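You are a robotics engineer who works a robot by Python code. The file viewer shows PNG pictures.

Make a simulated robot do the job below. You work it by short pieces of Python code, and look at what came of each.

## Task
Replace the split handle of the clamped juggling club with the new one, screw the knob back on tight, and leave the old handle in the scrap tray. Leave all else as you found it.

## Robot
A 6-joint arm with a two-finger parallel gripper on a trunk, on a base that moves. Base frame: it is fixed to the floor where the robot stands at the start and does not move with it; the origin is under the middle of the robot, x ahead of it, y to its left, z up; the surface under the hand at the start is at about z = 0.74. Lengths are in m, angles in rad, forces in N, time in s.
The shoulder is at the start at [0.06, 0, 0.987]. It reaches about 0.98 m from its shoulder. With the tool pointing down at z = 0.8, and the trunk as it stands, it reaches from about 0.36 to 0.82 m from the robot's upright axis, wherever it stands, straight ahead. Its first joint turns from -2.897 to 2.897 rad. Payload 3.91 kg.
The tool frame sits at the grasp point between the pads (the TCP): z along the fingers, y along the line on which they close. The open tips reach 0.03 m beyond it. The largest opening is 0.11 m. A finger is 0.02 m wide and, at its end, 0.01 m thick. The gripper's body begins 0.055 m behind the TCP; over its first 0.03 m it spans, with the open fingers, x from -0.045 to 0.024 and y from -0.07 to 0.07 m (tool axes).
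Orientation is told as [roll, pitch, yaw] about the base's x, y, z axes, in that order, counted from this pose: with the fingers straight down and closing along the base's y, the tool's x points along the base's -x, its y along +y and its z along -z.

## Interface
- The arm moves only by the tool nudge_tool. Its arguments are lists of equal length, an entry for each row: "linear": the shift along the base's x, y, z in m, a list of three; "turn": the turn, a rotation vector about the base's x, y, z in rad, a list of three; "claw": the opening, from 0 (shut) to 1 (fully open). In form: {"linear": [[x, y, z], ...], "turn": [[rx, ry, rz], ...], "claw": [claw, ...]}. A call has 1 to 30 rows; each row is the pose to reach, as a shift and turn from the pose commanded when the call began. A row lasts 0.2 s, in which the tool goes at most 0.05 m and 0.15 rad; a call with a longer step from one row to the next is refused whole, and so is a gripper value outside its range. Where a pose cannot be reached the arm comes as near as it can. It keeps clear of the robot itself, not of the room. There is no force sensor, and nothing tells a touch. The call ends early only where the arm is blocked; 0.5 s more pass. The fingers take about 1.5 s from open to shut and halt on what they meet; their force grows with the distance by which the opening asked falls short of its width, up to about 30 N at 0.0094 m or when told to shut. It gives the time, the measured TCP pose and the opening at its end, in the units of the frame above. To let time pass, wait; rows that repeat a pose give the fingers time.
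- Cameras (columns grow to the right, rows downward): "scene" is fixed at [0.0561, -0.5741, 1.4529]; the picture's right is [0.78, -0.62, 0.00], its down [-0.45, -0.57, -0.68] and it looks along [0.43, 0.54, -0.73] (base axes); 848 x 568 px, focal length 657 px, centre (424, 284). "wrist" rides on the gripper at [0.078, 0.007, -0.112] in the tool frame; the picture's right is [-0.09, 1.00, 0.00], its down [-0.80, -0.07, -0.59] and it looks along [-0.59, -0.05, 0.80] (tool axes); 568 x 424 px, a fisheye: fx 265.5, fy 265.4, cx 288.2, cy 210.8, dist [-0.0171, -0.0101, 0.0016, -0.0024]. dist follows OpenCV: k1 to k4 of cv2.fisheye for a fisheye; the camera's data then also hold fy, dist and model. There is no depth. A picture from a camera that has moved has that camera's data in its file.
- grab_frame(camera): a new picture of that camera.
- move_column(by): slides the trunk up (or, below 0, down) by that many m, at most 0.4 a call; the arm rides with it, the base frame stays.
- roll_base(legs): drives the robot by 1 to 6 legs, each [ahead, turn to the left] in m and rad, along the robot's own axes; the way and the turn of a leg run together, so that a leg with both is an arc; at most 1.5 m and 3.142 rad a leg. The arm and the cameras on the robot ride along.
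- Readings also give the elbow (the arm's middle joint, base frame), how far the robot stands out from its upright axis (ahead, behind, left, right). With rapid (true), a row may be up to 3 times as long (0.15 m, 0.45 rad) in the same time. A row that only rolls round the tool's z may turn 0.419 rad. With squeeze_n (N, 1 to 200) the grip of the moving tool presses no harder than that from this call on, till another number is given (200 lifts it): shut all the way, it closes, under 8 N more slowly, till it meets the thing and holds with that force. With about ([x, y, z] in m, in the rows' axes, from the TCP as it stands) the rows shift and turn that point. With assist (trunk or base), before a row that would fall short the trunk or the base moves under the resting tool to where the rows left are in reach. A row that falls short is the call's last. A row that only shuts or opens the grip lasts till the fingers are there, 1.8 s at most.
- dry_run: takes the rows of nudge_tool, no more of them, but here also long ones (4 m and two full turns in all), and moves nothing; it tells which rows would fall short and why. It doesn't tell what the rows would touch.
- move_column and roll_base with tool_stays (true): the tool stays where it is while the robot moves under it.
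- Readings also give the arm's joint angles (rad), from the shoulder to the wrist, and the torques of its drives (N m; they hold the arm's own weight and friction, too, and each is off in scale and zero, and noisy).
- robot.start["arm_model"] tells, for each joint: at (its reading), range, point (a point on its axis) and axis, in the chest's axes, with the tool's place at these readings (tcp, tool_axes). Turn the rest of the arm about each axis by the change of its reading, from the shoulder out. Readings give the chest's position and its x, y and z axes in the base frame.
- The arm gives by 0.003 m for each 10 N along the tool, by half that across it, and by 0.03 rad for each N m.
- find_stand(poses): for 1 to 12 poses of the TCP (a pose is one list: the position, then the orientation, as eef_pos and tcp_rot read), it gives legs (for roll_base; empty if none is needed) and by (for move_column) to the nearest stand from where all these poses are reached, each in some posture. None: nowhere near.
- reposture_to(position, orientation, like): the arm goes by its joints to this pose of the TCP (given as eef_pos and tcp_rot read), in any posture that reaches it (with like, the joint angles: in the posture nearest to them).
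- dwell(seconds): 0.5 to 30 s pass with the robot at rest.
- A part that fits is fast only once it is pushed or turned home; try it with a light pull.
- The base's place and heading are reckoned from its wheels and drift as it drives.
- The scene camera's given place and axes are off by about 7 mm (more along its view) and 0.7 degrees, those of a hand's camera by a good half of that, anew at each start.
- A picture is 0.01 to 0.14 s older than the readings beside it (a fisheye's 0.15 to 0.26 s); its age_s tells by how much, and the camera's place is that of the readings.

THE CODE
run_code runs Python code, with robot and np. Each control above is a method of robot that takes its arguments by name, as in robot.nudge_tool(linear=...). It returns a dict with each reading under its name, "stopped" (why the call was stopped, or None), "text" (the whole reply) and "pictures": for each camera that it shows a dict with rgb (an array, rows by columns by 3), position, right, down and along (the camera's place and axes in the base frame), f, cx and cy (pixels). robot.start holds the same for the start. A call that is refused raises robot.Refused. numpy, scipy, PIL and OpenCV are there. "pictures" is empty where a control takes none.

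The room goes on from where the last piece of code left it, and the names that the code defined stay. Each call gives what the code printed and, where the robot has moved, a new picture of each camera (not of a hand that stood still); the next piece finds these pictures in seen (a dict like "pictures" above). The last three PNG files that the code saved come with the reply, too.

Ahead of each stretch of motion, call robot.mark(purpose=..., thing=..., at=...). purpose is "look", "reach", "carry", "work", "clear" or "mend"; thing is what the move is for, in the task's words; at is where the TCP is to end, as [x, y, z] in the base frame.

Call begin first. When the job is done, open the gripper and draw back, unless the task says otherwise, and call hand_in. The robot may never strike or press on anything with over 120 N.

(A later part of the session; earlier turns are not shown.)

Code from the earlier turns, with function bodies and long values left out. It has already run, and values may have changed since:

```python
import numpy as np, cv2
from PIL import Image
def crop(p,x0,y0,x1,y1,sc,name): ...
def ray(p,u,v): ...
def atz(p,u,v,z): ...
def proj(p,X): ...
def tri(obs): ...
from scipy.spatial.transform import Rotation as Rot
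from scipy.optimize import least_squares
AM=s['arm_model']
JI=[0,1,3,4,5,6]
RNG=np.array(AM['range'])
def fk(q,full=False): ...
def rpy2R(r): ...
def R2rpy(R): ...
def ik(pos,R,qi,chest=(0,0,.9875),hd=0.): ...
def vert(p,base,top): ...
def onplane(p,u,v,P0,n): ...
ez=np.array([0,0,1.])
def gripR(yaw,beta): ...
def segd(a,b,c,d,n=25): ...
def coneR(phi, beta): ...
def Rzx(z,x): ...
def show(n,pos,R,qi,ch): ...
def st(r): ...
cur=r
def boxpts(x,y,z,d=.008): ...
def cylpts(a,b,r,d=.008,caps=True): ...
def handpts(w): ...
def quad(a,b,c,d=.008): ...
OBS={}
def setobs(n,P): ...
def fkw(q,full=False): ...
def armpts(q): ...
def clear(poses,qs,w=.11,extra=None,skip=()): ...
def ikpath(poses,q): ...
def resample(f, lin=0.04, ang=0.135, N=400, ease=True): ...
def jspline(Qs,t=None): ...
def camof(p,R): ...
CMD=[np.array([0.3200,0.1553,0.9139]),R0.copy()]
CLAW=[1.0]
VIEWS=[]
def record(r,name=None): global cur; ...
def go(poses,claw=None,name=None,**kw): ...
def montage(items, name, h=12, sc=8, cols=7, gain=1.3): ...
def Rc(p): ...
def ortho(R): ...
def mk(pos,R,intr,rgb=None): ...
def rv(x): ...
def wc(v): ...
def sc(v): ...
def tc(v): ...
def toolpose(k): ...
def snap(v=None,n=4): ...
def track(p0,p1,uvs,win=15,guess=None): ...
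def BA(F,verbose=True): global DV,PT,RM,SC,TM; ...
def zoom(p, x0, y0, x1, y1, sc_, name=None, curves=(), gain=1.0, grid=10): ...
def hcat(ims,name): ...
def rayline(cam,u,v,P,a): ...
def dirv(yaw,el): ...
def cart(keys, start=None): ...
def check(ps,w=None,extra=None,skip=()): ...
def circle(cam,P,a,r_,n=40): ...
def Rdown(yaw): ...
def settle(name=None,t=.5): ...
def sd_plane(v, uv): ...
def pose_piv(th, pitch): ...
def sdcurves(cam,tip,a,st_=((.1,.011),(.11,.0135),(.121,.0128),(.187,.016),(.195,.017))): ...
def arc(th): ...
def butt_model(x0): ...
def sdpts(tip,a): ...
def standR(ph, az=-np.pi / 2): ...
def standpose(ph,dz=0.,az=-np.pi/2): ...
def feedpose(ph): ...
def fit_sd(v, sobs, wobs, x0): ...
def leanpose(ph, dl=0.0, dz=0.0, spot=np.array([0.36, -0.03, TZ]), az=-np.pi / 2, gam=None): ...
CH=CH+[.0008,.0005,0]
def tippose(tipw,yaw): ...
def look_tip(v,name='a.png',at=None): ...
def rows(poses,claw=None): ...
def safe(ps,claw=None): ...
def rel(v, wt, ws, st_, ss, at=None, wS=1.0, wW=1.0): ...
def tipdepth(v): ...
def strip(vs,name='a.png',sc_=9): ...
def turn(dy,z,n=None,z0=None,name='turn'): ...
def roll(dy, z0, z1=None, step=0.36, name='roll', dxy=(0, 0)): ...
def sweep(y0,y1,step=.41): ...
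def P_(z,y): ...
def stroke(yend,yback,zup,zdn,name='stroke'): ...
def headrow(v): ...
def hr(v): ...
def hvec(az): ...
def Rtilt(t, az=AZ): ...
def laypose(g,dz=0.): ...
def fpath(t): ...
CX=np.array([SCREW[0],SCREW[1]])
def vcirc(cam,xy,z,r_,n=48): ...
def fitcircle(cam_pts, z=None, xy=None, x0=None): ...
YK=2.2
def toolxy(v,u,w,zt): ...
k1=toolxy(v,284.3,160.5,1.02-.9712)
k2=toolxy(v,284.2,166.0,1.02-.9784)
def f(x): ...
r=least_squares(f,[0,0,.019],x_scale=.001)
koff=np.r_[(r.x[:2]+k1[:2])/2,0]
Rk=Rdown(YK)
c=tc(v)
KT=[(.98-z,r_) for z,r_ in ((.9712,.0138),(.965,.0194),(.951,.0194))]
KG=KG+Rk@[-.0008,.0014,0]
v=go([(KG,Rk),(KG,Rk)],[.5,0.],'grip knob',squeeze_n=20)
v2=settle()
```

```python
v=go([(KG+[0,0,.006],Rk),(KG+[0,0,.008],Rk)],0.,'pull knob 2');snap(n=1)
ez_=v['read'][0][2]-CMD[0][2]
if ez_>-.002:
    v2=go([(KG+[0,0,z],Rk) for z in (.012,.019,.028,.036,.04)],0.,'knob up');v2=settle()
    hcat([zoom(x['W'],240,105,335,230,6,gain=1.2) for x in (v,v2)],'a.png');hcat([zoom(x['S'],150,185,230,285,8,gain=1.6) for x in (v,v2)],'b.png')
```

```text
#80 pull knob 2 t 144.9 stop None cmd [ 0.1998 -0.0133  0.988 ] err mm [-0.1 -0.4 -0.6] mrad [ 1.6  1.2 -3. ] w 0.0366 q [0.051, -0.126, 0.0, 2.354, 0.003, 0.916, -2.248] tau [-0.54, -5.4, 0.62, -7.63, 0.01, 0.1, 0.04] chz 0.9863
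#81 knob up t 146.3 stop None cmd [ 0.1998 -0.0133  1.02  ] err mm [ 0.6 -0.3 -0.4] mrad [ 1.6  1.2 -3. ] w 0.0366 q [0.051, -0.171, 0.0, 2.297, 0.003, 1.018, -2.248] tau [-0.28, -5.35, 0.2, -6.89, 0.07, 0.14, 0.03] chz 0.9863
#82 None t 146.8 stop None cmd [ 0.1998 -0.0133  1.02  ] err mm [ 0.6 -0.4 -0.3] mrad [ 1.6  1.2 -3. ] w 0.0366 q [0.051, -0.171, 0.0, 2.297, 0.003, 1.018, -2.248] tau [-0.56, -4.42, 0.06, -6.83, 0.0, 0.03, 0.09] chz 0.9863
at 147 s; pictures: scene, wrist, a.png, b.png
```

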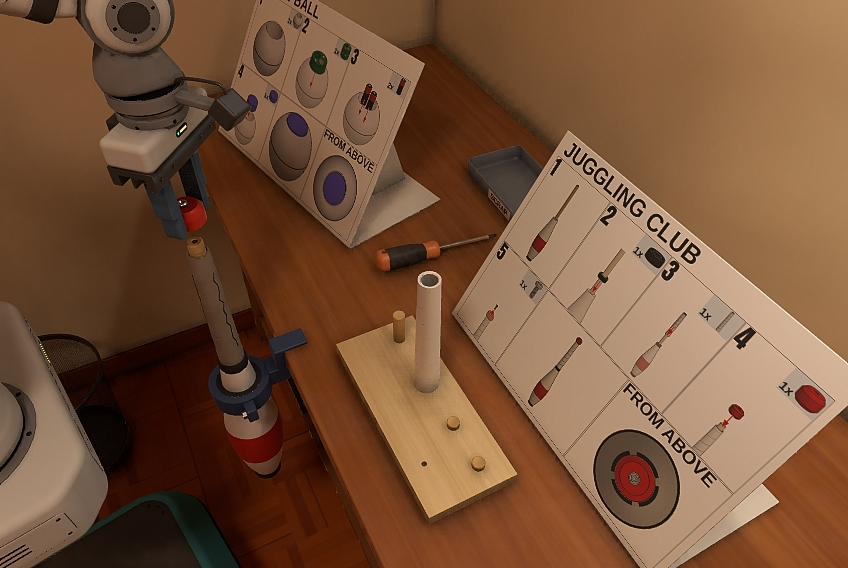

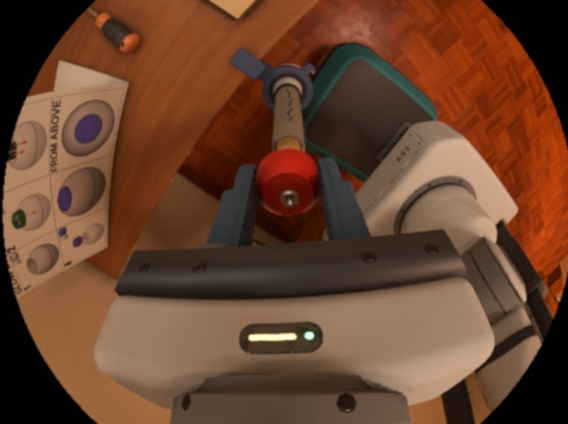

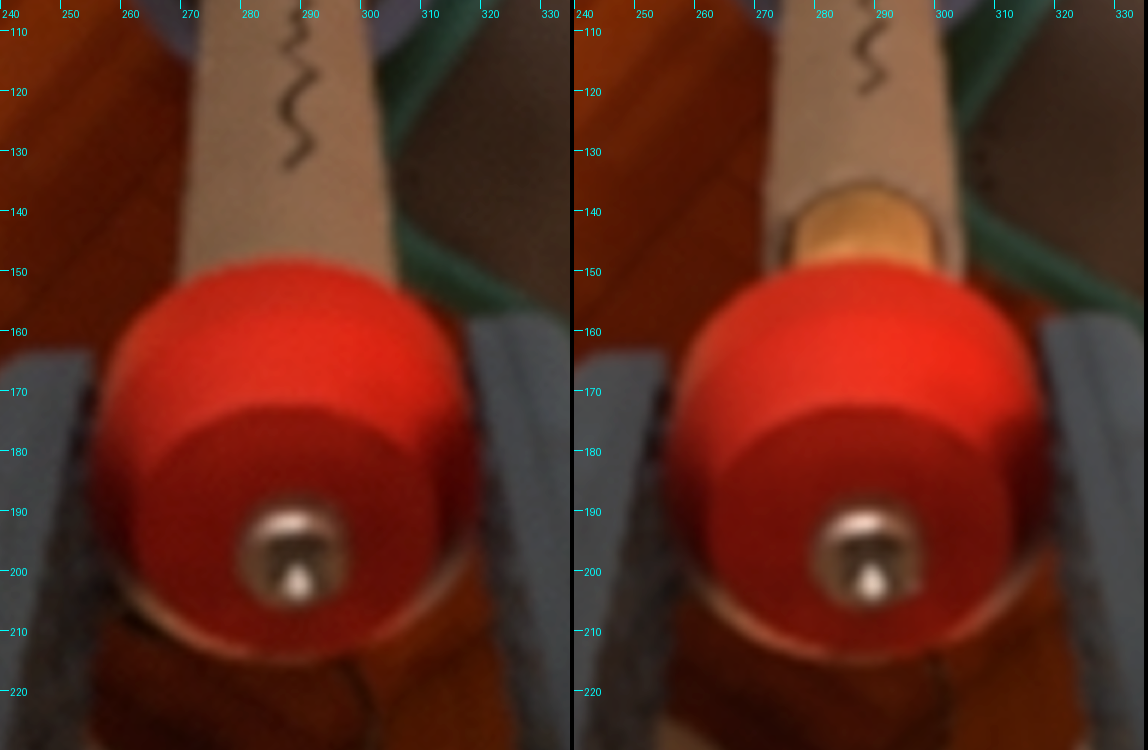

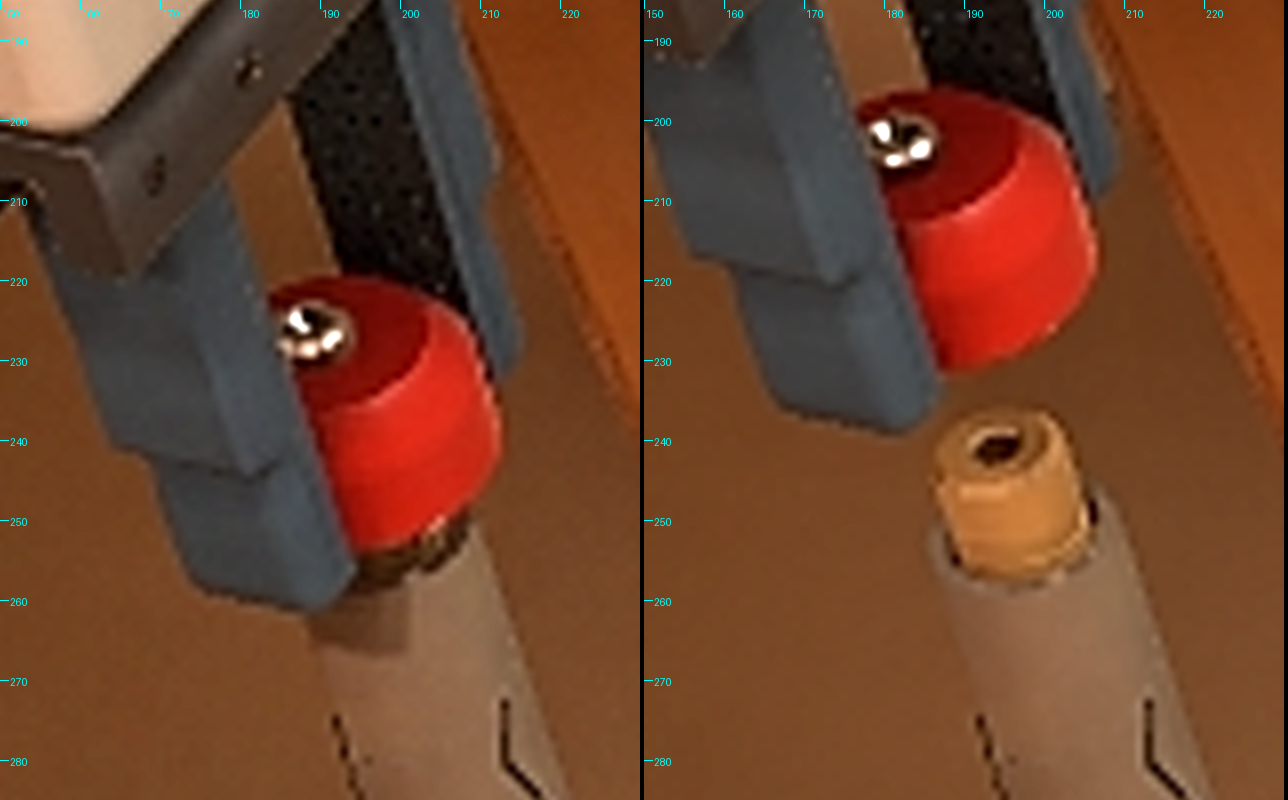

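```python
V_KNOBUP=VIEWS[-1]
DT=atz(SC,194.1,240.8,.961);print('dowel top',[atz(SC,194.1,240.8,z) for z in (.958,.961,.964)])
setobs('club',np.vstack([cylpts([*CX,.7],[*CX,.947],.015,.005),cylpts([*CX,.947],[*CX,.962],.009,.004),cylpts([*CX,.5],[*CX,.715],.042)]))
KNOB=cylpts([0,0,.009],[0,0,.0335],.019,.005)
YP=1.6;Rp=Rdown(YP);PG=np.array([*PT['p1'][:2],.7897])
ps=resample(cart([(np.array([.235,-.15,1.02]),Rdown(2.0)),(np.array([.32,-.305,.93]),Rdown(1.68)),(PG+[0,0,.045],Rp)]),lin=.04)
Q=check(ps,.037,KNOB);safe(ps,0.)
robot.mark(purpose='carry',thing='knob',at=PG.tolist())
v=go(ps,0.,'over peg');v=settle()
c=wc(v);u,w=proj(SC,PT['p1'])
hcat([zoom(v['W'],235,105,340,225,7,gain=1.1,curves=[vcirc(c,PT['p1'],.7636,.0075),vcirc(c,PT['p1'],.7562,.0075)]),zoom(v['S'],int(u)-35,int(w)-60,int(u)+45,int(w)+25,8,gain=1.3)],'a.png')
```

```text
dowel top [array([ 0.2006, -0.0111,  0.958 ]), array([ 0.1998, -0.0146,  0.961 ]), array([ 0.199, -0.018,  0.964])]
rows 13 ikerr 0.0 qmin [ 0.11 -0.16  0.    1.7  -0.    0.78 -2.42] qmax [ 0.64  0.67  0.    2.29 -0.    1.02 -2.23] maxstep [0.11 0.09 0.   0.07 0.   0.05 0.06]
{('hand', 'club'): (0.025, 0), ('hand', 'new'): (0.057, 7), ('hand', 'board'): (0.045, 12), ('hand', 'cardA'): (0.084, 12), ('hand', 'table'): (0.062, 12), ('arm', 'new'): (0.08, 12)}
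every row is in reach
#83 over peg t 149.9 stop None cmd [ 0.3516 -0.3325  0.8347] err mm [-0.9 -1.4 -1.1] mrad [-1.1  4.  -1. ] w 0.0366 q [0.635, 0.672, 0.0, 1.695, -0.003, 0.778, -2.231] tau [-0.38, -16.58, 0.83, -5.8, -0.03, 0.03, 0.12] chz 0.9863
#84 None t 150.4 stop None cmd [ 0.3516 -0.3325  0.8347] err mm [-1.1 -1.2 -0.9] mrad [-1.1  4.  -1. ] w 0.0366 q [0.635, 0.67, 0.0, 1.695, -0.003, 0.778, -2.232] tau [-0.14, -16.91, 0.62, -5.89, 0.08, 0.15, -0.04] chz 0.9863
at 150 s; pictures: scene, wrist, a.png
```

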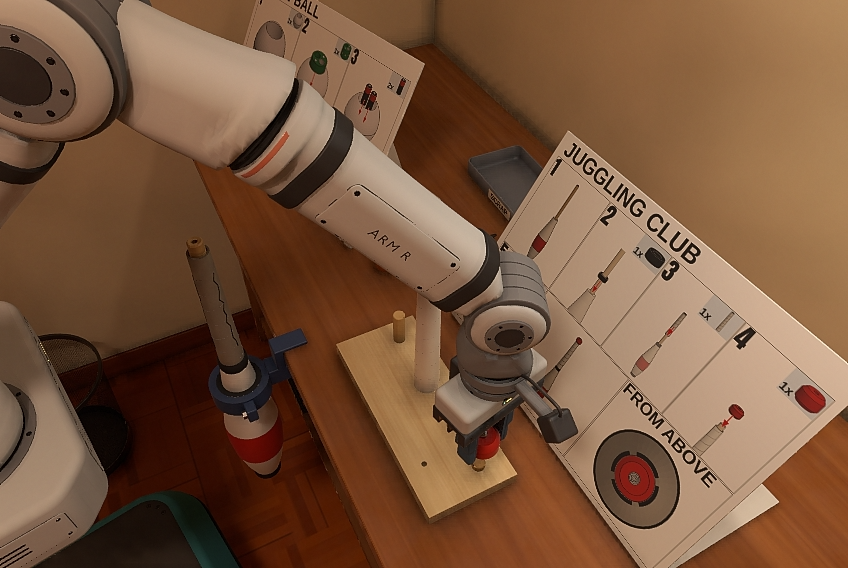

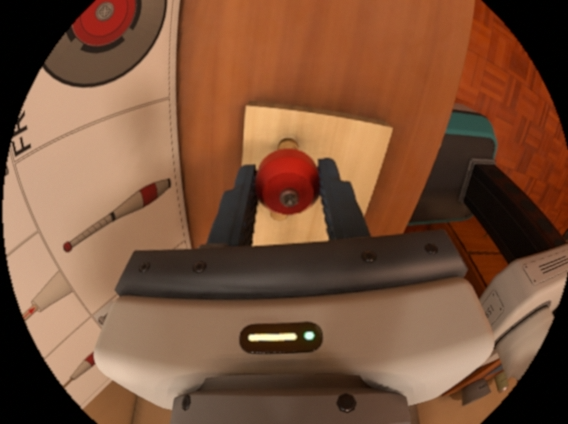

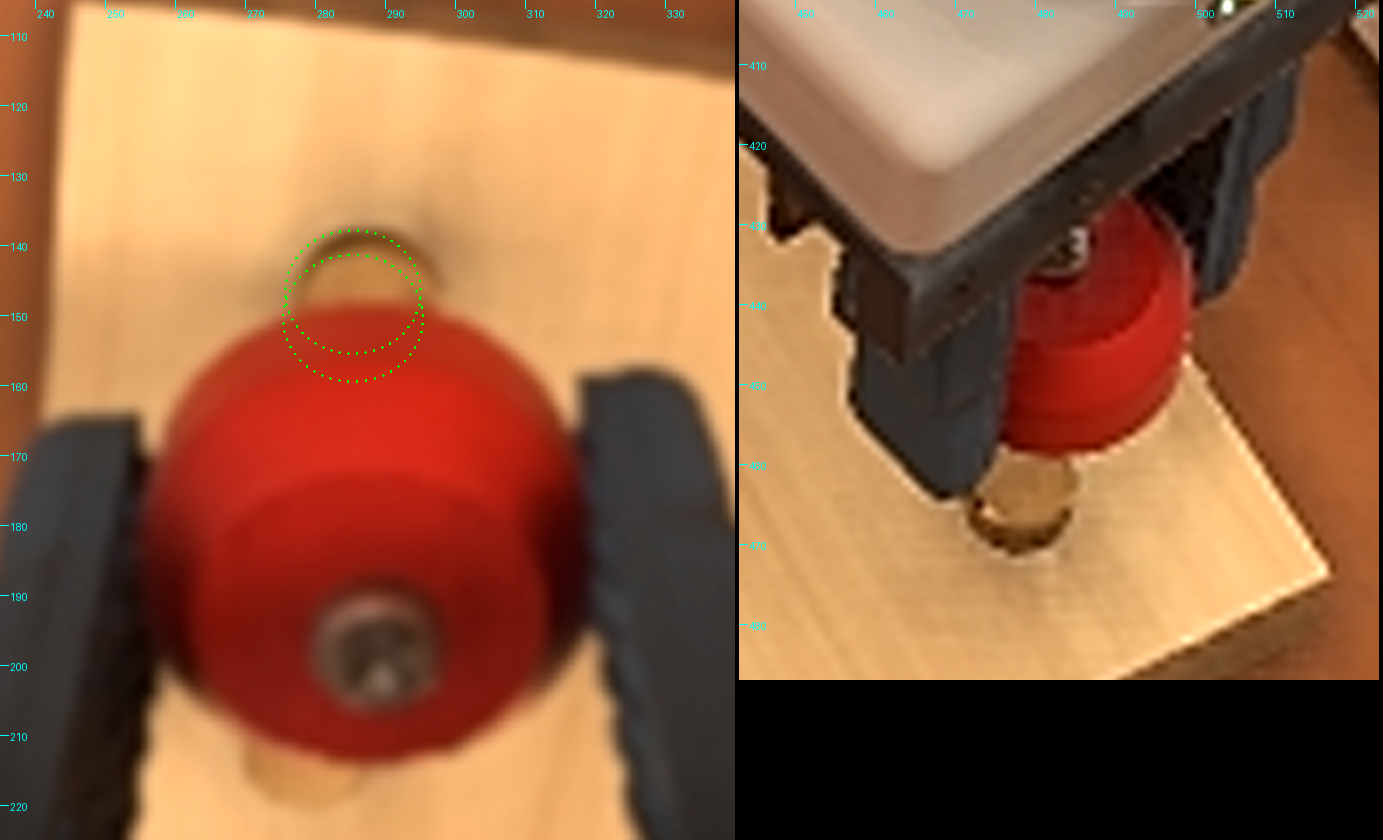

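```python
import inspect
print(CMD, CLAW, len(VIEWS))
print({k:(np.shape(v)) for k,v in OBS.items()})
print([k for k in cur.keys()])
```

```text
[array([ 0.3516, -0.3325,  0.8347]), array([[ 0.0292, -0.9996,  0.    ],
       [-0.9996, -0.0292, -0.    ],
       [ 0.    ,  0.    , -1.    ]])] [0.0] 85
{'club': (), 'new': (), 'board': (), 'cardA': (), 'cardB': (), 'table': (), 'tray': ()}
['stopped', 'text', 'time', 'eef_pos', 'tcp_rot', 'gripper_width', 'joint angles', 'joint torques', 'elbow', 'trunk travel left (down, up)', 'robot x, y, heading', 'stands out', 'chest position', 'chest axes', 'pictures']
at 150 s; pictures: none, as the robot has not moved
```

```python
v=VIEWS[-1];print(v.keys())
Image.fromarray(v['W']['rgb']).resize((1136,848)).save('w.png')
Image.fromarray(v['S']['rgb']).save('s.png') if 'S' in v else None
```

```text
dict_keys(['name', 'cmd', 'read', 'q', 'tau', 'w', 'W', 'S', 'ch', 't'])
at 150 s; pictures: w.png, s.png
```

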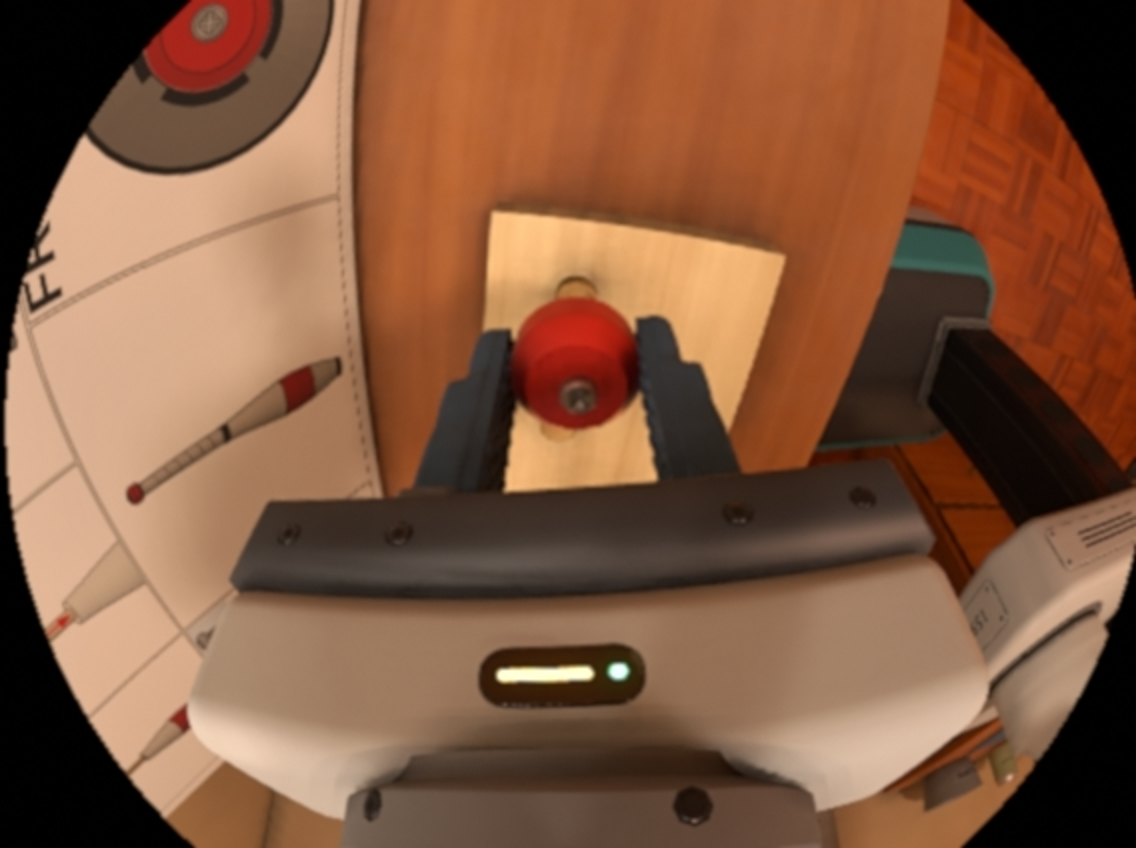

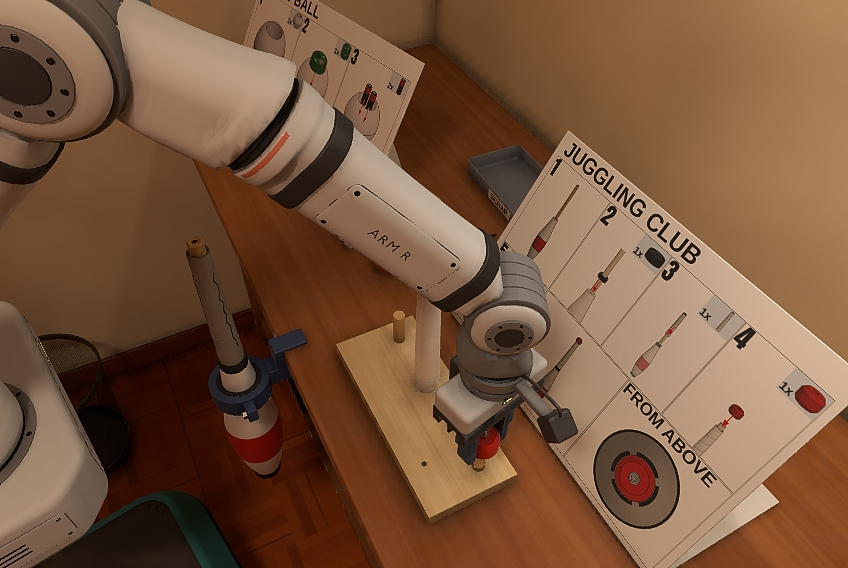

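```python
robot.mark(purpose='carry',thing='knob',at=[float(x) for x in PG])
ps=[(PG+ez*d,Rdown(YP)) for d in (.034,.02,.011,.005,.002,.0002)]
v=go(ps,name='knob_down');v=settle('knob_down')
print('err mm',(v['read'][0]-CMD[0])*1000,v['w'],v['tau'])
u,w_=proj(SC,PG-ez*.02)
hcat([zoom(v['S'],u-50,w_-50,u+50,w_+50,6,gain=1.3),zoom(v['W'],230,130,350,230,6,gain=1.2),zoom(VIEWS[84]['W'],230,130,350,230,6,gain=1.2)],'a.png')
```

```text
#85 knob_down t 151.6 stop None cmd [ 0.3516 -0.3325  0.7899] err mm [-0.4 -2.2  0. ] mrad [-1.1  4.  -1. ] w 0.0366 q [0.635, 0.745, 0.0, 1.702, -0.003, 0.696, -2.231] tau [-0.23, -15.48, 0.61, -4.63, 0.17, 0.25, -0.05] chz 0.9863
#86 knob_down t 152.1 stop None cmd [ 0.3516 -0.3325  0.7899] err mm [-0.4 -2.2  0. ] mrad [-2.1  1.9 -1. ] w 0.0366 q [0.635, 0.745, 0.0, 1.703, -0.003, 0.695, -2.231] tau [0.23, -15.55, -0.36, -4.1, 0.16, 0.28, -0.04] chz 0.9863
err mm [-0.4346 -2.1524  0.    ] 0.0366 [  0.23 -15.55  -0.36  -4.1    0.16   0.28  -0.04]
at 152 s; pictures: scene, wrist
```

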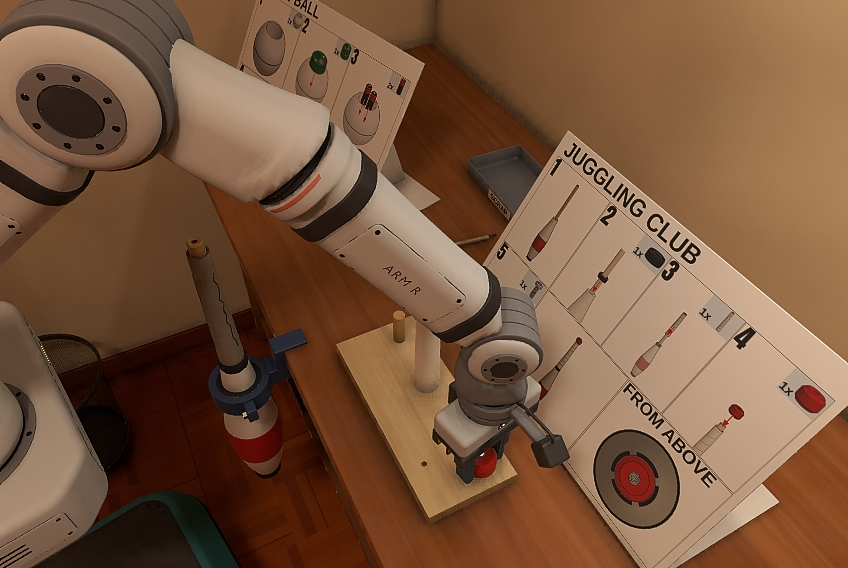

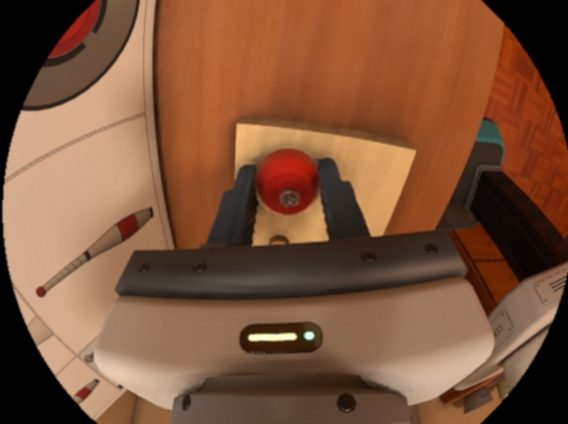

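```python
import os;print(os.getcwd())
v=VIEWS[-1]
u,w_=proj(SC,PG-ez*.02)
hcat([zoom(v['S'],u-50,w_-50,u+50,w_+50,5,gain=1.3),zoom(v['W'],240,130,340,230,5,gain=1.2),zoom(VIEWS[84]['W'],240,130,340,230,5,gain=1.2)],'k86.png')
```

```text
/workdir/runs/start0
at 152 s; pictures: k86.png
```

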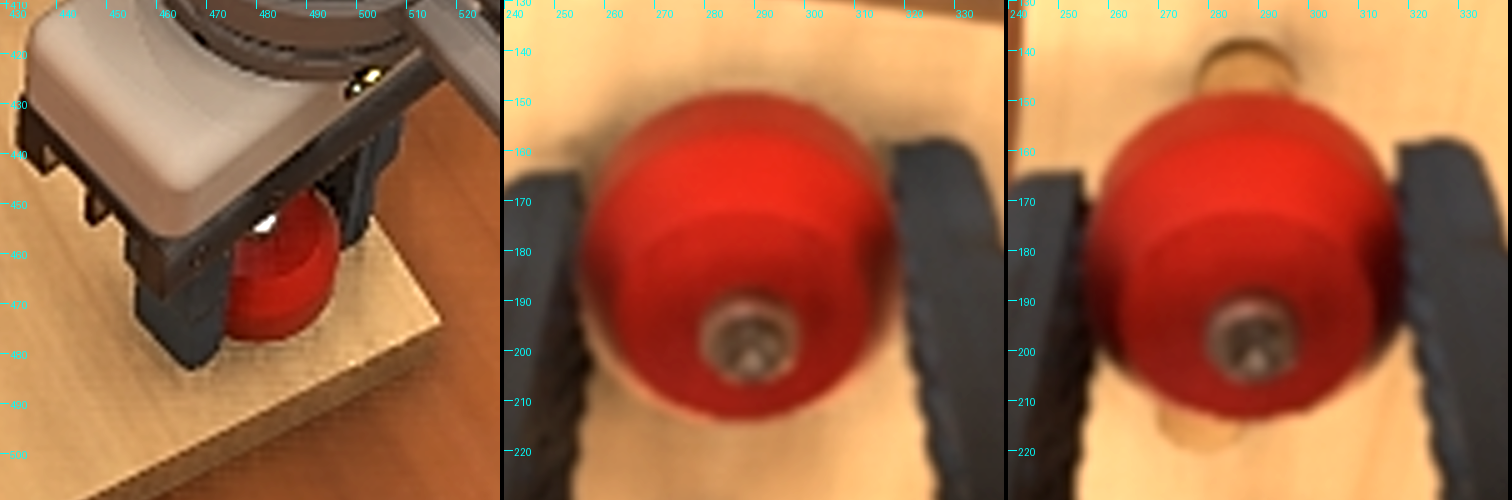

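```python
np.set_printoptions(precision=3,suppress=True,linewidth=170)
print(RNG.T, CH)
q0=np.array(cur['joint angles'])
def sideR(az,up=1,ph=np.pi/2):
    R=standR(ph,az)
    return R if up>0 else R@Rot.from_euler('z',np.pi).as_matrix()
def bestik(p,R,seeds):
    out=[]
    for s in seeds:
        q,e=ik(p,R,s,CH)
        if e<1e-4 and not any(np.abs(q-o).max()<.01 for o in out):out.append(q)
    return out
seeds=[q0,[-0.66,0.76,0,2.43,-0.91,1.54,0.04],[0.66,0.76,0,2.43,0.91,1.54,0.04],[0.66,0.76,0,2.43,0.91,1.54,-2.8],[0.66,0.76,0,2.43,0.91,1.54,2.8]]
for nm,az,up in (('left up',-np.pi/2,1),('left up 70',-1.22,1),('right down',np.pi/2,-1),('right down 70',1.22,-1),('right up',np.pi/2,1),('right up70',1.22,1)):
    R=sideR(az,up)
    for z in (.85,.96,1.08):
        p=np.r_[CX,z]-R[:,2]*.018
        print(nm,z,[q.round(2) for q in bestik(p,R,seeds)])
TC=np.array([.745,-.011,.760]);a=np.radians(77)
for sgn in (1,-1):
  for t in (0,10,15,20,25,30):
    xl=-sgn*np.array([np.cos(a),np.sin(a),0]);f=np.array([np.sin(a),-np.cos(a),0]);t_=np.radians(t)
    R=Rzx(np.sin(t_)*f-np.cos(t_)*ez,xl);p=TC-R[:,2]*.018
    print(sgn,t,[q.round(2) for q in bestik(p,R,[q0,[0,1.3,0,.5,0,1,-1.3*sgn]])])
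```

```text
[[-2.862 -1.466  0.     0.035 -2.862 -2.007 -3.002]
 [ 2.862  2.059  0.     2.566  2.862  2.007  3.002]] [-0.163  0.001  0.987]
left up 0.85 [array([ 0.39,  1.28,  0.  ,  1.95, -0.97,  1.49, -2.59])]
left up 0.96 [array([ 0.39,  0.97,  0.  ,  2.02, -0.99,  1.62, -2.79])]
left up 1.08 []
left up 70 0.85 [array([ 0.28,  1.28,  0.  ,  2.13, -1.22,  1.42, -2.41])]
left up 70 0.96 [array([ 0.28,  0.91,  0.  ,  2.21, -1.22,  1.52, -2.68])]
left up 70 1.08 []
right down 0.85 [array([ 1.65,  1.29,  0.  ,  1.89, -2.24, -1.69, -2.54]), array([1.65, 1.29, 0.  , 1.89, 0.9 , 1.51, 0.6 ])]
right down 0.96 [array([ 1.65,  0.99,  0.  ,  1.96, -2.22, -1.83, -2.36]), array([1.65, 0.99, 0.  , 1.96, 0.92, 1.66, 0.78])]
right down 1.08 [array([1.65, 0.69, 0.  , 1.93, 0.99, 1.84, 1.06])]
right down 70 0.85 [array([ 1.77,  1.27,  0.  ,  2.08, -2.  , -1.61, -2.69]), array([1.77, 1.27, 0.  , 2.08, 1.14, 1.43, 0.45])]
right down 70 0.96 [array([ 1.77,  0.92,  0.  ,  2.16, -2.  , -1.72, -2.44]), array([1.77, 0.92, 0.  , 2.16, 1.14, 1.55, 0.7 ])]
right down 70 1.08 [array([ 1.77,  0.57,  0.  ,  2.12, -1.95, -1.87, -2.08]), array([1.77, 0.57, 0.  , 2.12, 1.19, 1.7 , 1.06])]
right up 0.85 [array([ 1.65,  1.29,  0.  ,  1.89,  0.9 ,  1.51, -2.54])]
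right up 0.96 [array([ 1.65,  0.99,  0.  ,  1.96,  0.92,  1.66, -2.36])]
right up 1.08 [array([ 1.65,  0.69,  0.  ,  1.93,  0.99,  1.84, -2.08])]
right up70 0.85 [array([ 1.77,  1.27,  0.  ,  2.08,  1.14,  1.43, -2.69])]
right up70 0.96 [array([ 1.77,  0.92,  0.  ,  2.16,  1.14,  1.55, -2.44])]
right up70 1.08 [array([ 1.77,  0.57,  0.  ,  2.12,  1.19,  1.7 , -2.08])]
1 0 []
1 10 []
1 15 []
1 20 []
1 25 []
1 30 []
-1 0 []
-1 10 []
-1 15 []
-1 20 []
-1 25 [array([ 0.97,  1.73,  0.  ,  0.29, -0.14,  0.71, -0.7 ])]
-1 30 [array([ 0.97,  1.66,  0.  ,  0.46, -0.21,  0.53, -0.63])]
at 152 s; pictures: none, as the robot has not moved
```

```python
print(robot.start['arm_model'])
import types,dis
used=set()
for n,f_ in list(globals().items()):
    if isinstance(f_,types.FunctionType) and f_.__globals__ is globals():
        def walk(c):
            for i in dis.get_instructions(c):
                if i.opname=='LOAD_GLOBAL' and i.argval in globals() and not callable(globals()[i.argval]) and not isinstance(globals()[i.argval],types.ModuleType):used.add((i.argval,n))
            for k in c.co_consts:
                if isinstance(k,types.CodeType):walk(k)
        walk(f_.__code__)
d_={}
for g_,n in used:d_.setdefault(g_,[]).append(n)
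print(d_)
```

```text
{'at': [-0.35133, 0.32428, 0.0, 2.03575, 0.0, 0.78156, 0.35133], 'range': [[-2.86234, 2.86234], [-1.46608, 2.05949], [0.0, 0.0], [0.03491, 2.56563], [-2.86234, 2.86234], [-2.00713, 2.00713], [-3.00197, 3.00197]], 'point': [[0.0599, 0.0, -0.1598], [0.0599, 0.0, 0.0002], [0.0958, 0.0131, 0.1139], [0.2132, 0.0562, 0.3673], [0.3167, 0.0941, 0.3099], [0.4831, 0.1551, 0.1313], [0.4831, 0.1551, 0.0613]], 'axis': [[0.0001, 0.0, -1.0], [-0.3442, 0.9389, 0.0], [0.0, 0.0, 0.0], [-0.3442, 0.9389, 0.0], [0.6614, 0.2425, -0.7097], [-0.3442, 0.9389, 0.0], [0.0002, 0.0001, -1.0]], 'slides': [False, False, False, False, False, False, False], 'tcp': [0.4831, 0.1551, -0.0737], 'tool_axes': [[-1.0, 0.0, -0.0002], [0.0, 1.0, 0.0001], [0.0002, 0.0001, -1.0]]}
{'VIEWS': ['record', 'wc', 'toolpose', 'snap'], 'CMD': ['roll', 'stroke', 'rows', 'record', 'cart', 'go'], 'TIP': ['fpath', 'look_tip', 'P_', 'stroke', 'tippose', 'roll'], 'AIM': ['P_', 'roll', 'stroke', 'turn'], 'LL': ['standpose', 'leanpose'], 'SC': ['look_tip', 'sc', 'BA', 'sd_plane', 'rel', 'fit_sd'], 'q0': ['fk'], 'R0': ['R2rpy', 'Rdown', 'coneR', 'rpy2R', 'camof'], 'OBS': ['clear', 'setobs'], 'RNG': ['ik'], 'TM': ['tc', 'BA', 'wc', 'butt_model'], 'robot': ['go', 'snap', 'safe', 'settle'], 'ez': ['leanpose', 'vcirc', 'pose_piv', 'laypose', 'standR', 'gripR'], 'PIV': ['leanpose', 'standpose'], 'DV': ['wc', 'BA'], 'S0': ['BA'], 'WI': ['wc', 'butt_model', 'tc', 'BA'], 'CLAW': ['go', 'check', 'rows'], 'W0': ['toolpose', 'camof'], 'RM': ['wc', 'butt_model', 'tc', 'BA'], 'SI': ['fit_sd', 'BA'], 'LAG': ['BA'], 'Rh': ['arc', 'pose_piv'], 'RING': ['laypose'], 'club': ['show'], 'JI': ['ik', 'fk'], 'L': ['pose_piv'], 'RM0': ['BA'], 'TOOLPTS': ['BA'], 'cur': ['check'], 'YAW': ['stroke', 'turn', 'roll'], 'HR': ['fit_sd'],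 'TM0': ['toolpose', 'BA'], 'CH': ['ikpath', 'fkw', 'bestik'], 'BODY': ['handpts'], 'SCREW': ['rel', 'look_tip'], 'tipc': ['pose_piv'], 'T': ['arc'], 'dd': ['pose_piv'], 'ph0': ['feedpose'], 'LS': ['laypose'], 'PT': ['BA'], 'HT': ['fit_sd'], 'GAM': ['leanpose'], 't0': ['laypose'], 's': ['toolpose'], 'g0': ['laypose'], 'TL': ['laypose'], 'AM': ['fk'], 'spot': ['standpose'], 'AZ': ['laypose'], 'RMn': ['toolpose']}
at 152 s; pictures: none, as the robot has not moved
```

```python
q0=np.array(AM['at'])
qc=np.array(cur['joint angles']);print(fkw(qc)[0],cur['eef_pos'])
seeds=[qc,[-0.66,0.76,0,2.43,-0.91,1.54,0.04],[0.66,0.76,0,2.43,0.91,1.54,0.04],[0.66,0.76,0,2.43,0.91,1.54,-2.8],[0.66,0.76,0,2.43,0.91,1.54,2.8]]
for nm,az,up in (('left up',-np.pi/2,1),('left up 70',-1.22,1),('right down',np.pi/2,-1),('right down 70',1.22,-1),('right up',np.pi/2,1),('right up70',1.22,1)):
    R_=sideR(az,up)
    for z in (.85,.96,1.08):
        p=np.r_[CX,z]-R_[:,2]*.018
        print(nm,z,[q.round(2) for q in bestik(p,R_,seeds)])
TC=np.array([.745,-.011,.760]);a=np.radians(77)
def trayR(t,sgn=1,a=np.radians(77)):
    xl=-sgn*np.array([np.cos(a),np.sin(a),0]);f=np.array([np.sin(a),-np.cos(a),0]);t_=np.radians(t)
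    return Rzx(np.sin(t_)*f-np.cos(t_)*ez,xl)
for sgn in (1,-1):
  for t in (0,10,15,20,25,30):
    R_=trayR(t,sgn);p=TC-R_[:,2]*.018
    print(sgn,t,[q.round(2) for q in bestik(p,R_,[qc,[0,1.3,0,.5,0,1,-1.3*sgn]])])
```

```text
[ 0.351 -0.334  0.79 ] [0.3512, -0.3347, 0.7899]
left up 0.85 [array([-0.6 ,  0.86,  0.  ,  2.28, -0.97,  1.57, -0.  ])]
left up 0.96 [array([-0.6 ,  0.55,  0.  ,  2.35, -0.98,  1.71, -0.2 ]), array([-0.6 ,  0.55,  0.  ,  2.35,  2.16, -1.71,  2.94])]
left up 1.08 [array([-0.6 ,  0.24,  0.  ,  2.32, -1.05,  1.89, -0.5 ]), array([-0.6 ,  0.24,  0.  ,  2.32,  2.09, -1.89,  2.64])]
left up 70 0.85 [array([-0.71,  0.86,  0.  ,  2.47, -1.22,  1.51,  0.17])]
left up 70 0.96 [array([-0.71,  0.48,  0.  ,  2.55, -1.21,  1.61, -0.1 ])]
left up 70 1.08 [array([-0.71,  0.11,  0.  ,  2.51, -1.26,  1.75, -0.5 ]), array([-0.71,  0.11,  0.  ,  2.51,  1.88, -1.75,  2.64])]
right down 0.85 [array([ 0.67,  0.87,  0.  ,  2.23, -2.24, -1.6 ,  0.04])]
right down 0.96 [array([ 0.67,  0.57,  0.  ,  2.29,  0.92,  1.74, -2.92]), array([ 0.67,  0.57,  0.  ,  2.29, -2.22, -1.74,  0.22])]
right down 1.08 [array([ 0.67,  0.27,  0.  ,  2.26,  1.  ,  1.93, -2.64]), array([ 0.67,  0.27,  0.  ,  2.26, -2.15, -1.93,  0.5 ])]
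right down 70 0.85 [array([ 0.78,  0.85,  0.  ,  2.41, -2.  , -1.52, -0.11])]
right down 70 0.96 [array([ 0.78,  0.5 ,  0.  ,  2.49, -2.  , -1.63,  0.14])]
right down 70 1.08 [array([ 0.78,  0.15,  0.  ,  2.45,  1.19,  1.79, -2.64]), array([ 0.78,  0.15,  0.  ,  2.45, -1.95, -1.79,  0.5 ])]
right up 0.85 [array([0.67, 0.87, 0.  , 2.23, 0.9 , 1.6 , 0.04])]
right up 0.96 [array([ 0.67,  0.57,  0.  ,  2.29, -2.22, -1.74, -2.92]), array([0.67, 0.57, 0.  , 2.29, 0.92, 1.74, 0.22])]
right up 1.08 [array([ 0.67,  0.27,  0.  ,  2.26, -2.15, -1.93, -2.64]), array([0.67, 0.27, 0.  , 2.26, 1.  , 1.93, 0.5 ])]
right up70 0.85 [array([ 0.78,  0.85,  0.  ,  2.41,  1.14,  1.52, -0.11])]
right up70 0.96 [array([0.78, 0.5 , 0.  , 2.49, 1.14, 1.63, 0.14])]
right up70 1.08 [array([ 0.78,  0.15,  0.  ,  2.45, -1.95, -1.79, -2.64]), array([0.78, 0.15, 0.  , 2.45, 1.19, 1.79, 0.5 ])]
1 0 []
1 10 []
1 15 []
1 20 [array([-0.01,  1.5 ,  0.  ,  0.2 , -0.09,  1.11, -1.31])]
1 25 [array([-0.01,  1.31,  0.  ,  0.62, -0.14,  0.8 , -1.25])]
1 30 [array([-0.02,  1.24,  0.  ,  0.79, -0.21,  0.62, -1.18])]
-1 0 []
-1 10 []
-1 15 []
-1 20 [array([-0.01,  1.5 ,  0.  ,  0.2 , -0.09,  1.11,  1.83])]
-1 25 [array([-0.01,  1.31,  0.  ,  0.62, -0.14,  0.8 ,  1.89])]
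-1 30 [array([-0.02,  1.24,  0.  ,  0.79, -0.21,  0.62,  1.96])]
at 152 s; pictures: none, as the robot has not moved
```

```python
for k,T_ in OBS.items():print(k,T_.data.min(0),T_.data.max(0),len(T_.data))
Pc=OBS['club'].data
setobs('club',np.vstack([Pc[Pc[:,2]<.757],cylpts([*CX,.757],[*CX,.9465],.0155,.005),cylpts([*CX,.9465],[*CX,.961],.0085,.004)]))
setobs('knob',cylpts([PG[0],PG[1]-.001,.7562],[PG[0],PG[1]-.001,.785],.019,.005))
AZO=np.radians(80);RO=standR(np.pi/2,AZO);DO=.020
PO=np.r_[CX,.85]-RO[:,2]*DO
up=(PG+ez*.04,Rdown(YP))
qa,_=ik(*up,qc,CH);pre=PO-RO[:,2]*.06;qb,_=ik(pre,RO,[0.72,0.87,0,2.3,1.0,1.6,0.04],CH);qg,_=ik(PO,RO,qb,CH)
print(qa,qb,qg)
qm=(qa+qb)/2;pm,Rm=fkw(qm);print(pm,Rm)
qm,_=ik(np.array([.262,-.25,.86]),Rm,qm,CH)
cs=jspline([qa,qm,qb],np.array([0,.5,1]))
def fsw(u):
    if u<=.85:
        x=u/.85;p,R=fkw(cs(x));return p,R
    x=(u-.85)/.15;return pre+(PO-pre)*x,RO
psO=resample(fsw)
Q,E=ikpath(psO,qa);print(len(psO),E.max());print(np.c_[[p for p,R in psO],Q[:,JI]])
print(clear(psO,Q,.055))
Image.fromarray(VIEWS[0]['S']['rgb']).save('s0.png')
```

```text
club [ 0.158 -0.057  0.5  ] [0.242 0.027 0.962] 2176
new [ 0.361 -0.22   0.755] [ 0.391 -0.19   0.947] 768
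board [ 0.268 -0.368  0.756] [ 0.431 -0.082  0.806] 704
cardA [ 0.405 -0.592  0.744] [ 0.672 -0.127  1.004] 3648
cardB [0.431 0.075 0.743] [0.634 0.513 1.004] 3520
table [ 0.155 -0.67   0.739] [0.969 0.645 0.739] 20295
tray [ 0.672 -0.138  0.74 ] [0.81  0.115 0.764] 589
[ 0.633  0.677  0.     1.699 -0.     0.765 -2.233] [0.864 0.868 0.    2.213 0.883 1.609 0.047] [ 0.733  0.857  0.     2.313  1.013  1.556 -0.023]
[ 0.218 -0.186  0.784] [[-0.981  0.067 -0.183]
 [-0.085  0.698  0.711]
 [ 0.176  0.713 -0.679]]
29 6.622153364162994e-08
[[ 0.348 -0.331  0.83   0.639  0.679  1.695  0.012  0.794 -2.188]
 [ 0.34  -0.328  0.831  0.65   0.682  1.686  0.038  0.851 -2.098]
 [ 0.332 -0.324  0.833  0.661  0.685  1.678  0.063  0.909 -2.007]
 [ 0.325 -0.32   0.835  0.672  0.689  1.67   0.089  0.966 -1.916]
 [ 0.318 -0.315  0.838  0.683  0.692  1.663  0.116  1.023 -1.824]
 [ 0.311 -0.31   0.841  0.694  0.696  1.658  0.143  1.079 -1.732]
 [ 0.304 -0.304  0.844  0.706  0.7    1.654  0.17   1.134 -1.639]
 [ 0.298 -0.298  0.847  0.717  0.704  1.651  0.199  1.188 -1.546]
 [ 0.292 -0.292  0.85   0.727  0.709  1.651  0.228  1.24  -1.453]
 [ 0.286 -0.285  0.853  0.738  0.714  1.654  0.258  1.29  -1.359]
 [ 0.28  -0.277  0.856  0.749  0.719  1.66   0.289  1.337 -1.266]
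 [ 0.274 -0.269  0.858  0.759  0.725  1.669  0.321  1.381 -1.173]
 [ 0.268 -0.26   0.859  0.769  0.732  1.683  0.354  1.421 -1.081]
 [ 0.262 -0.25   0.86   0.778  0.739  1.7    0.389  1.457 -0.991]
 [ 0.256 -0.24   0.86   0.787  0.747  1.723  0.424  1.488 -0.901]
 [ 0.25  -0.229  0.859  0.795  0.755  1.75   0.46   1.515 -0.814]
 [ 0.244 -0.218  0.858  0.803  0.764  1.781  0.498  1.537 -0.728]
 [ 0.238 -0.206  0.857  0.811  0.774  1.816  0.535  1.555 -0.644]
 [ 0.232 -0.193  0.855  0.818  0.784  1.853  0.574  1.569 -0.561]
 [ 0.226 -0.181  0.853  0.824  0.794  1.894  0.612  1.581 -0.48 ]
 [ 0.22  -0.168  0.852  0.83   0.804  1.936  0.651  1.59  -0.401]
 [ 0.214 -0.155  0.85   0.837  0.815  1.981  0.69   1.596 -0.323]
 [ 0.208 -0.142  0.849  0.842  0.825  2.026  0.729  1.601 -0.247]
 [ 0.202 -0.129  0.849  0.848  0.836  2.073  0.768  1.604 -0.172]
 [ 0.196 -0.117  0.849  0.853  0.847  2.12   0.807  1.606 -0.097]
 [ 0.191 -0.105  0.849  0.859  0.858  2.168  0.846  1.608 -0.024]
 [ 0.186 -0.091  0.85   0.86   0.868  2.217  0.886  1.607  0.044]
 [ 0.193 -0.053  0.85   0.778  0.859  2.283  0.968  1.57  -0.   ]
 [ 0.196 -0.034  0.85   0.733  0.857  2.313  1.013  1.556 -0.023]]
{('hand', 'new'): (0.068, 0), ('hand', 'board'): (0.043, 3), ('hand', 'cardA'): (0.078, 0), ('hand', 'table'): (0.06, 3), ('hand', 'knob'): (0.014, 2), ('arm', 'new'): (0.079, 0), ('hand', 'club'): (0.012, 28), ('arm', 'board'): (0.082, 25), ('arm', 'knob'): (0.098, 22), ('arm', 'table'): (0.068, 28)}
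at 152 s; pictures: s0.png
```

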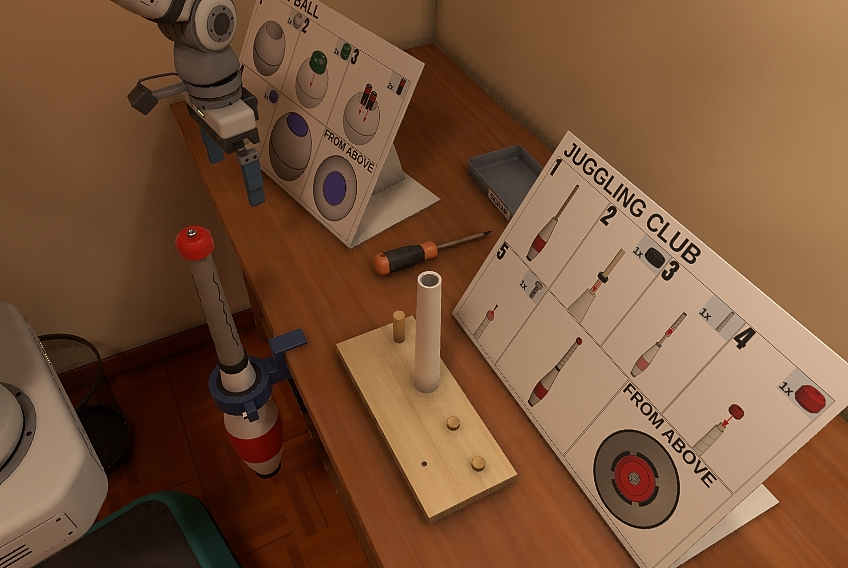

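```python
upP=PG+ez*.048
robot.mark(purpose='clear',thing='knob',at=[float(x) for x in upP])
ps=[(CMD[0].copy(),Rdown(YP)),(PG+ez*.018,Rdown(YP)),(upP,Rdown(YP))]
v=go(ps,claw=[.46,.5,.55],name='knob_left',squeeze_n=200)
qa,_=ik(upP,Rdown(YP),qc,CH);pre=PO-RO[:,2]*.075;qb,_=ik(pre,RO,qb,CH)
qm=(qa+qb)/2;pm,Rm=fkw(qm);qm,_=ik(np.array([.255,-.255,.86]),Rm,qm,CH)
cs=jspline([qa,qm,qb],np.array([0,.5,1]))
def fsw(u):
    if u<=.85:return fkw(cs(u/.85))
    x=(u-.85)/.15;return pre+(PO-pre)*x,RO
psO=resample(fsw,lin=.03,ang=.142)
check(psO,.065);safe(psO,.6)
robot.mark(purpose='reach',thing='old split handle',at=[float(x) for x in PO])
v=go(psO,claw=.58,name='old_pre');v=settle('old_pre')
```

```text
#87 knob_left t 153.6 stop None cmd [ 0.352 -0.333  0.838] err mm [-0.  -1.1 -0.2] mrad [-2.1  1.9 -1. ] w 0.0602 q [0.635, 0.663, 0.0, 1.698, -0.003, 0.782, -2.231] tau [-0.55, -16.3, -0.18, -5.01, 0.05, 0.05, 0.09] chz 0.9862
rows 28 ikerr 0.0 qmin [ 0.64  0.67  0.    1.66  0.01  0.81 -2.18] qmax [0.89 0.87 0.   2.31 1.01 1.63 0.06] maxstep [0.07 0.01 0.   0.05 0.06 0.06 0.1 ]
{('hand', 'new'): (0.068, 0), ('hand', 'board'): (0.047, 3), ('hand', 'cardA'): (0.078, 0), ('hand', 'table'): (0.064, 3), ('hand', 'knob'): (0.018, 4), ('arm', 'new'): (0.085, 0), ('hand', 'club'): (0.017, 26), ('arm', 'board'): (0.083, 23), ('arm', 'table'): (0.068, 27)}
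every row is in reach
#88 old_pre t 159.5 stop None cmd [ 0.196 -0.034  0.85 ] err mm [-0.6  1.5  1. ] mrad [ 1.6  0.8 -0.9] w 0.0633 q [0.733, 0.855, 0.0, 2.314, 1.012, 1.557, -0.023] tau [0.36, -13.98, 0.6, 0.38, -0.02, 0.91, 0.02] chz 0.9863
#89 old_pre t 160.0 stop None cmd [ 0.196 -0.034  0.85 ] err mm [-0.5  1.1  0.8] mrad [ 2.7  0.6 -0.9] w 0.0633 q [0.733, 0.855, 0.0, 2.314, 1.012, 1.557, -0.023] tau [-0.25, -13.46, 0.26, -0.03, 0.01, 0.86, 0.0] chz 0.9863
at 160 s; pictures: scene, wrist
```

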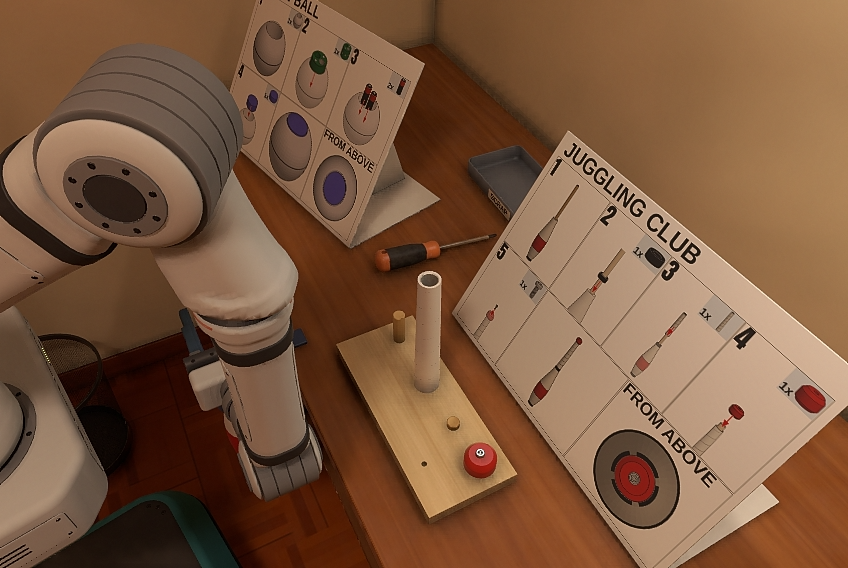

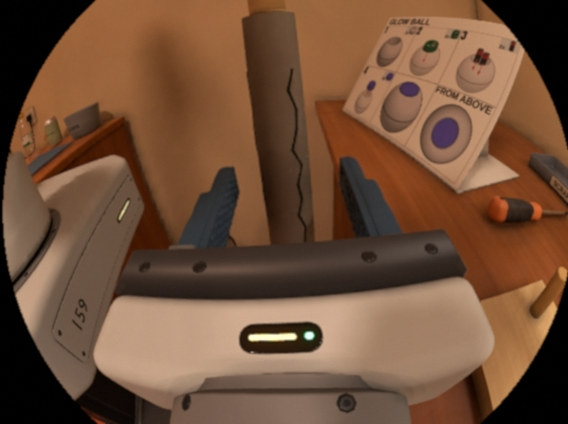

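```python
v=VIEWS[-1];c=tc(v)
def hr_(z):return .016+(z-.7567)/(.9465-.7567)*(.0128-.016)
cur_=[]
for z in (.83,.85,.87,.9,.93,.9465):
    cur_.append(circle(c,np.array([z-.85,0,DO]),np.array([1.,0,0]),hr_(z),40))
cur_.append(circle(c,np.array([.957-.85,0,DO]),np.array([1.,0,0]),.0085,40))
zoom(v['W'],200,0,380,250,4,'o89.png',cur_,gain=1.3)
for row in (30,80,130,180,220):
    pr=v['W']['rgb'][row].astype(float);print(row,[int(x) for x in (pr[235:325,0]-pr[235:325,2])])
```

```text
30 [97, 98, 98, 98, 97, 95, 89, 76, 63, 53, 47, 45, 46, 45, 46, 46, 47, 48, 48, 48, 48, 50, 50, 50, 51, 51, 50, 51, 51, 50, 51, 51, 50, 51, 50, 50, 50, 50, 51, 51, 51, 51, 50, 51, 51, 50, 51, 50, 50, 52, 52, 51, 50, 50, 49, 50, 49, 49, 49, 51, 59, 71, 84, 92, 96, 96, 96, 96, 96, 96, 95, 95, 96, 96, 96, 95, 94, 94, 95, 95, 95, 96, 96, 95, 95, 95, 95, 94, 94, 94]
80 [92, 92, 92, 92, 92, 92, 92, 92, 92, 92, 89, 81, 68, 56, 48, 45, 45, 45, 44, 45, 44, 44, 43, 44, 44, 43, 44, 44, 45, 46, 46, 47, 47, 48, 47, 47, 47, 47, 48, 47, 47, 48, 47, 48, 48, 47, 48, 48, 48, 48, 48, 47, 43, 37, 31, 29, 35, 42, 46, 48, 48, 47, 47, 47, 48, 53, 64, 77, 87, 93, 94, 95, 94, 94, 94, 94, 94, 94, 94, 94, 93, 93, 94, 94, 94, 94, 94, 93, 93, 93]
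130 [85, 86, 87, 87, 87, 86, 86, 87, 87, 88, 88, 88, 88, 88, 88, 88, 86, 79, 68, 55, 46, 41, 40, 40, 39, 39, 39, 39, 39, 39, 40, 39, 40, 40, 41, 42, 43, 43, 45, 44, 45, 45, 45, 46, 45, 46, 46, 46, 46, 46, 45, 46, 46, 46, 46, 46, 45, 44, 41, 35, 30, 28, 32, 38, 42, 44, 44, 43, 42, 44, 50, 58, 69, 76, 80, 81, 81, 81, 81, 80, 80, 80, 80, 80, 80, 79, 79, 79, 82, 87]
180 [14, 33, 55, 72, 80, 84, 84, 83, 84, 84, 84, 83, 83, 83, 82, 82, 82, 83, 82, 81, 82, 82, 81, 80, 77, 68, 55, 42, 33, 29, 30, 30, 30, 30, 31, 31, 32, 33, 34, 34, 36, 36, 36, 37, 37, 38, 39, 39, 40, 40, 39, 39, 40, 39, 40, 40, 40, 40, 39, 39, 38, 35, 30, 26, 27, 30, 34, 36, 34, 34, 34, 33, 33, 33, 38, 48, 61, 69, 73, 74, 73, 73, 73, 74, 73, 74, 74, 73, 74, 73]
220 [75, 77, 77, 77, 78, 78, 78, 78, 78, 78, 78, 78, 78, 78, 78, 79, 78, 78, 78, 78, 77, 77, 76, 76, 76, 76, 75, 74, 74, 73, 70, 63, 53, 43, 38, 36, 35, 35, 36, 35, 36, 37, 36, 38, 37, 37, 37, 38, 39, 38, 38, 38, 38, 38, 39, 38, 39, 39, 38, 38, 39, 38, 38, 36, 32, 28, 25, 25, 28, 32, 35, 36, 36, 36, 36, 37, 40, 46, 54, 62, 67, 70, 70, 70, 71, 70, 71, 70, 71, 70]
at 160 s; pictures: o89.png
```

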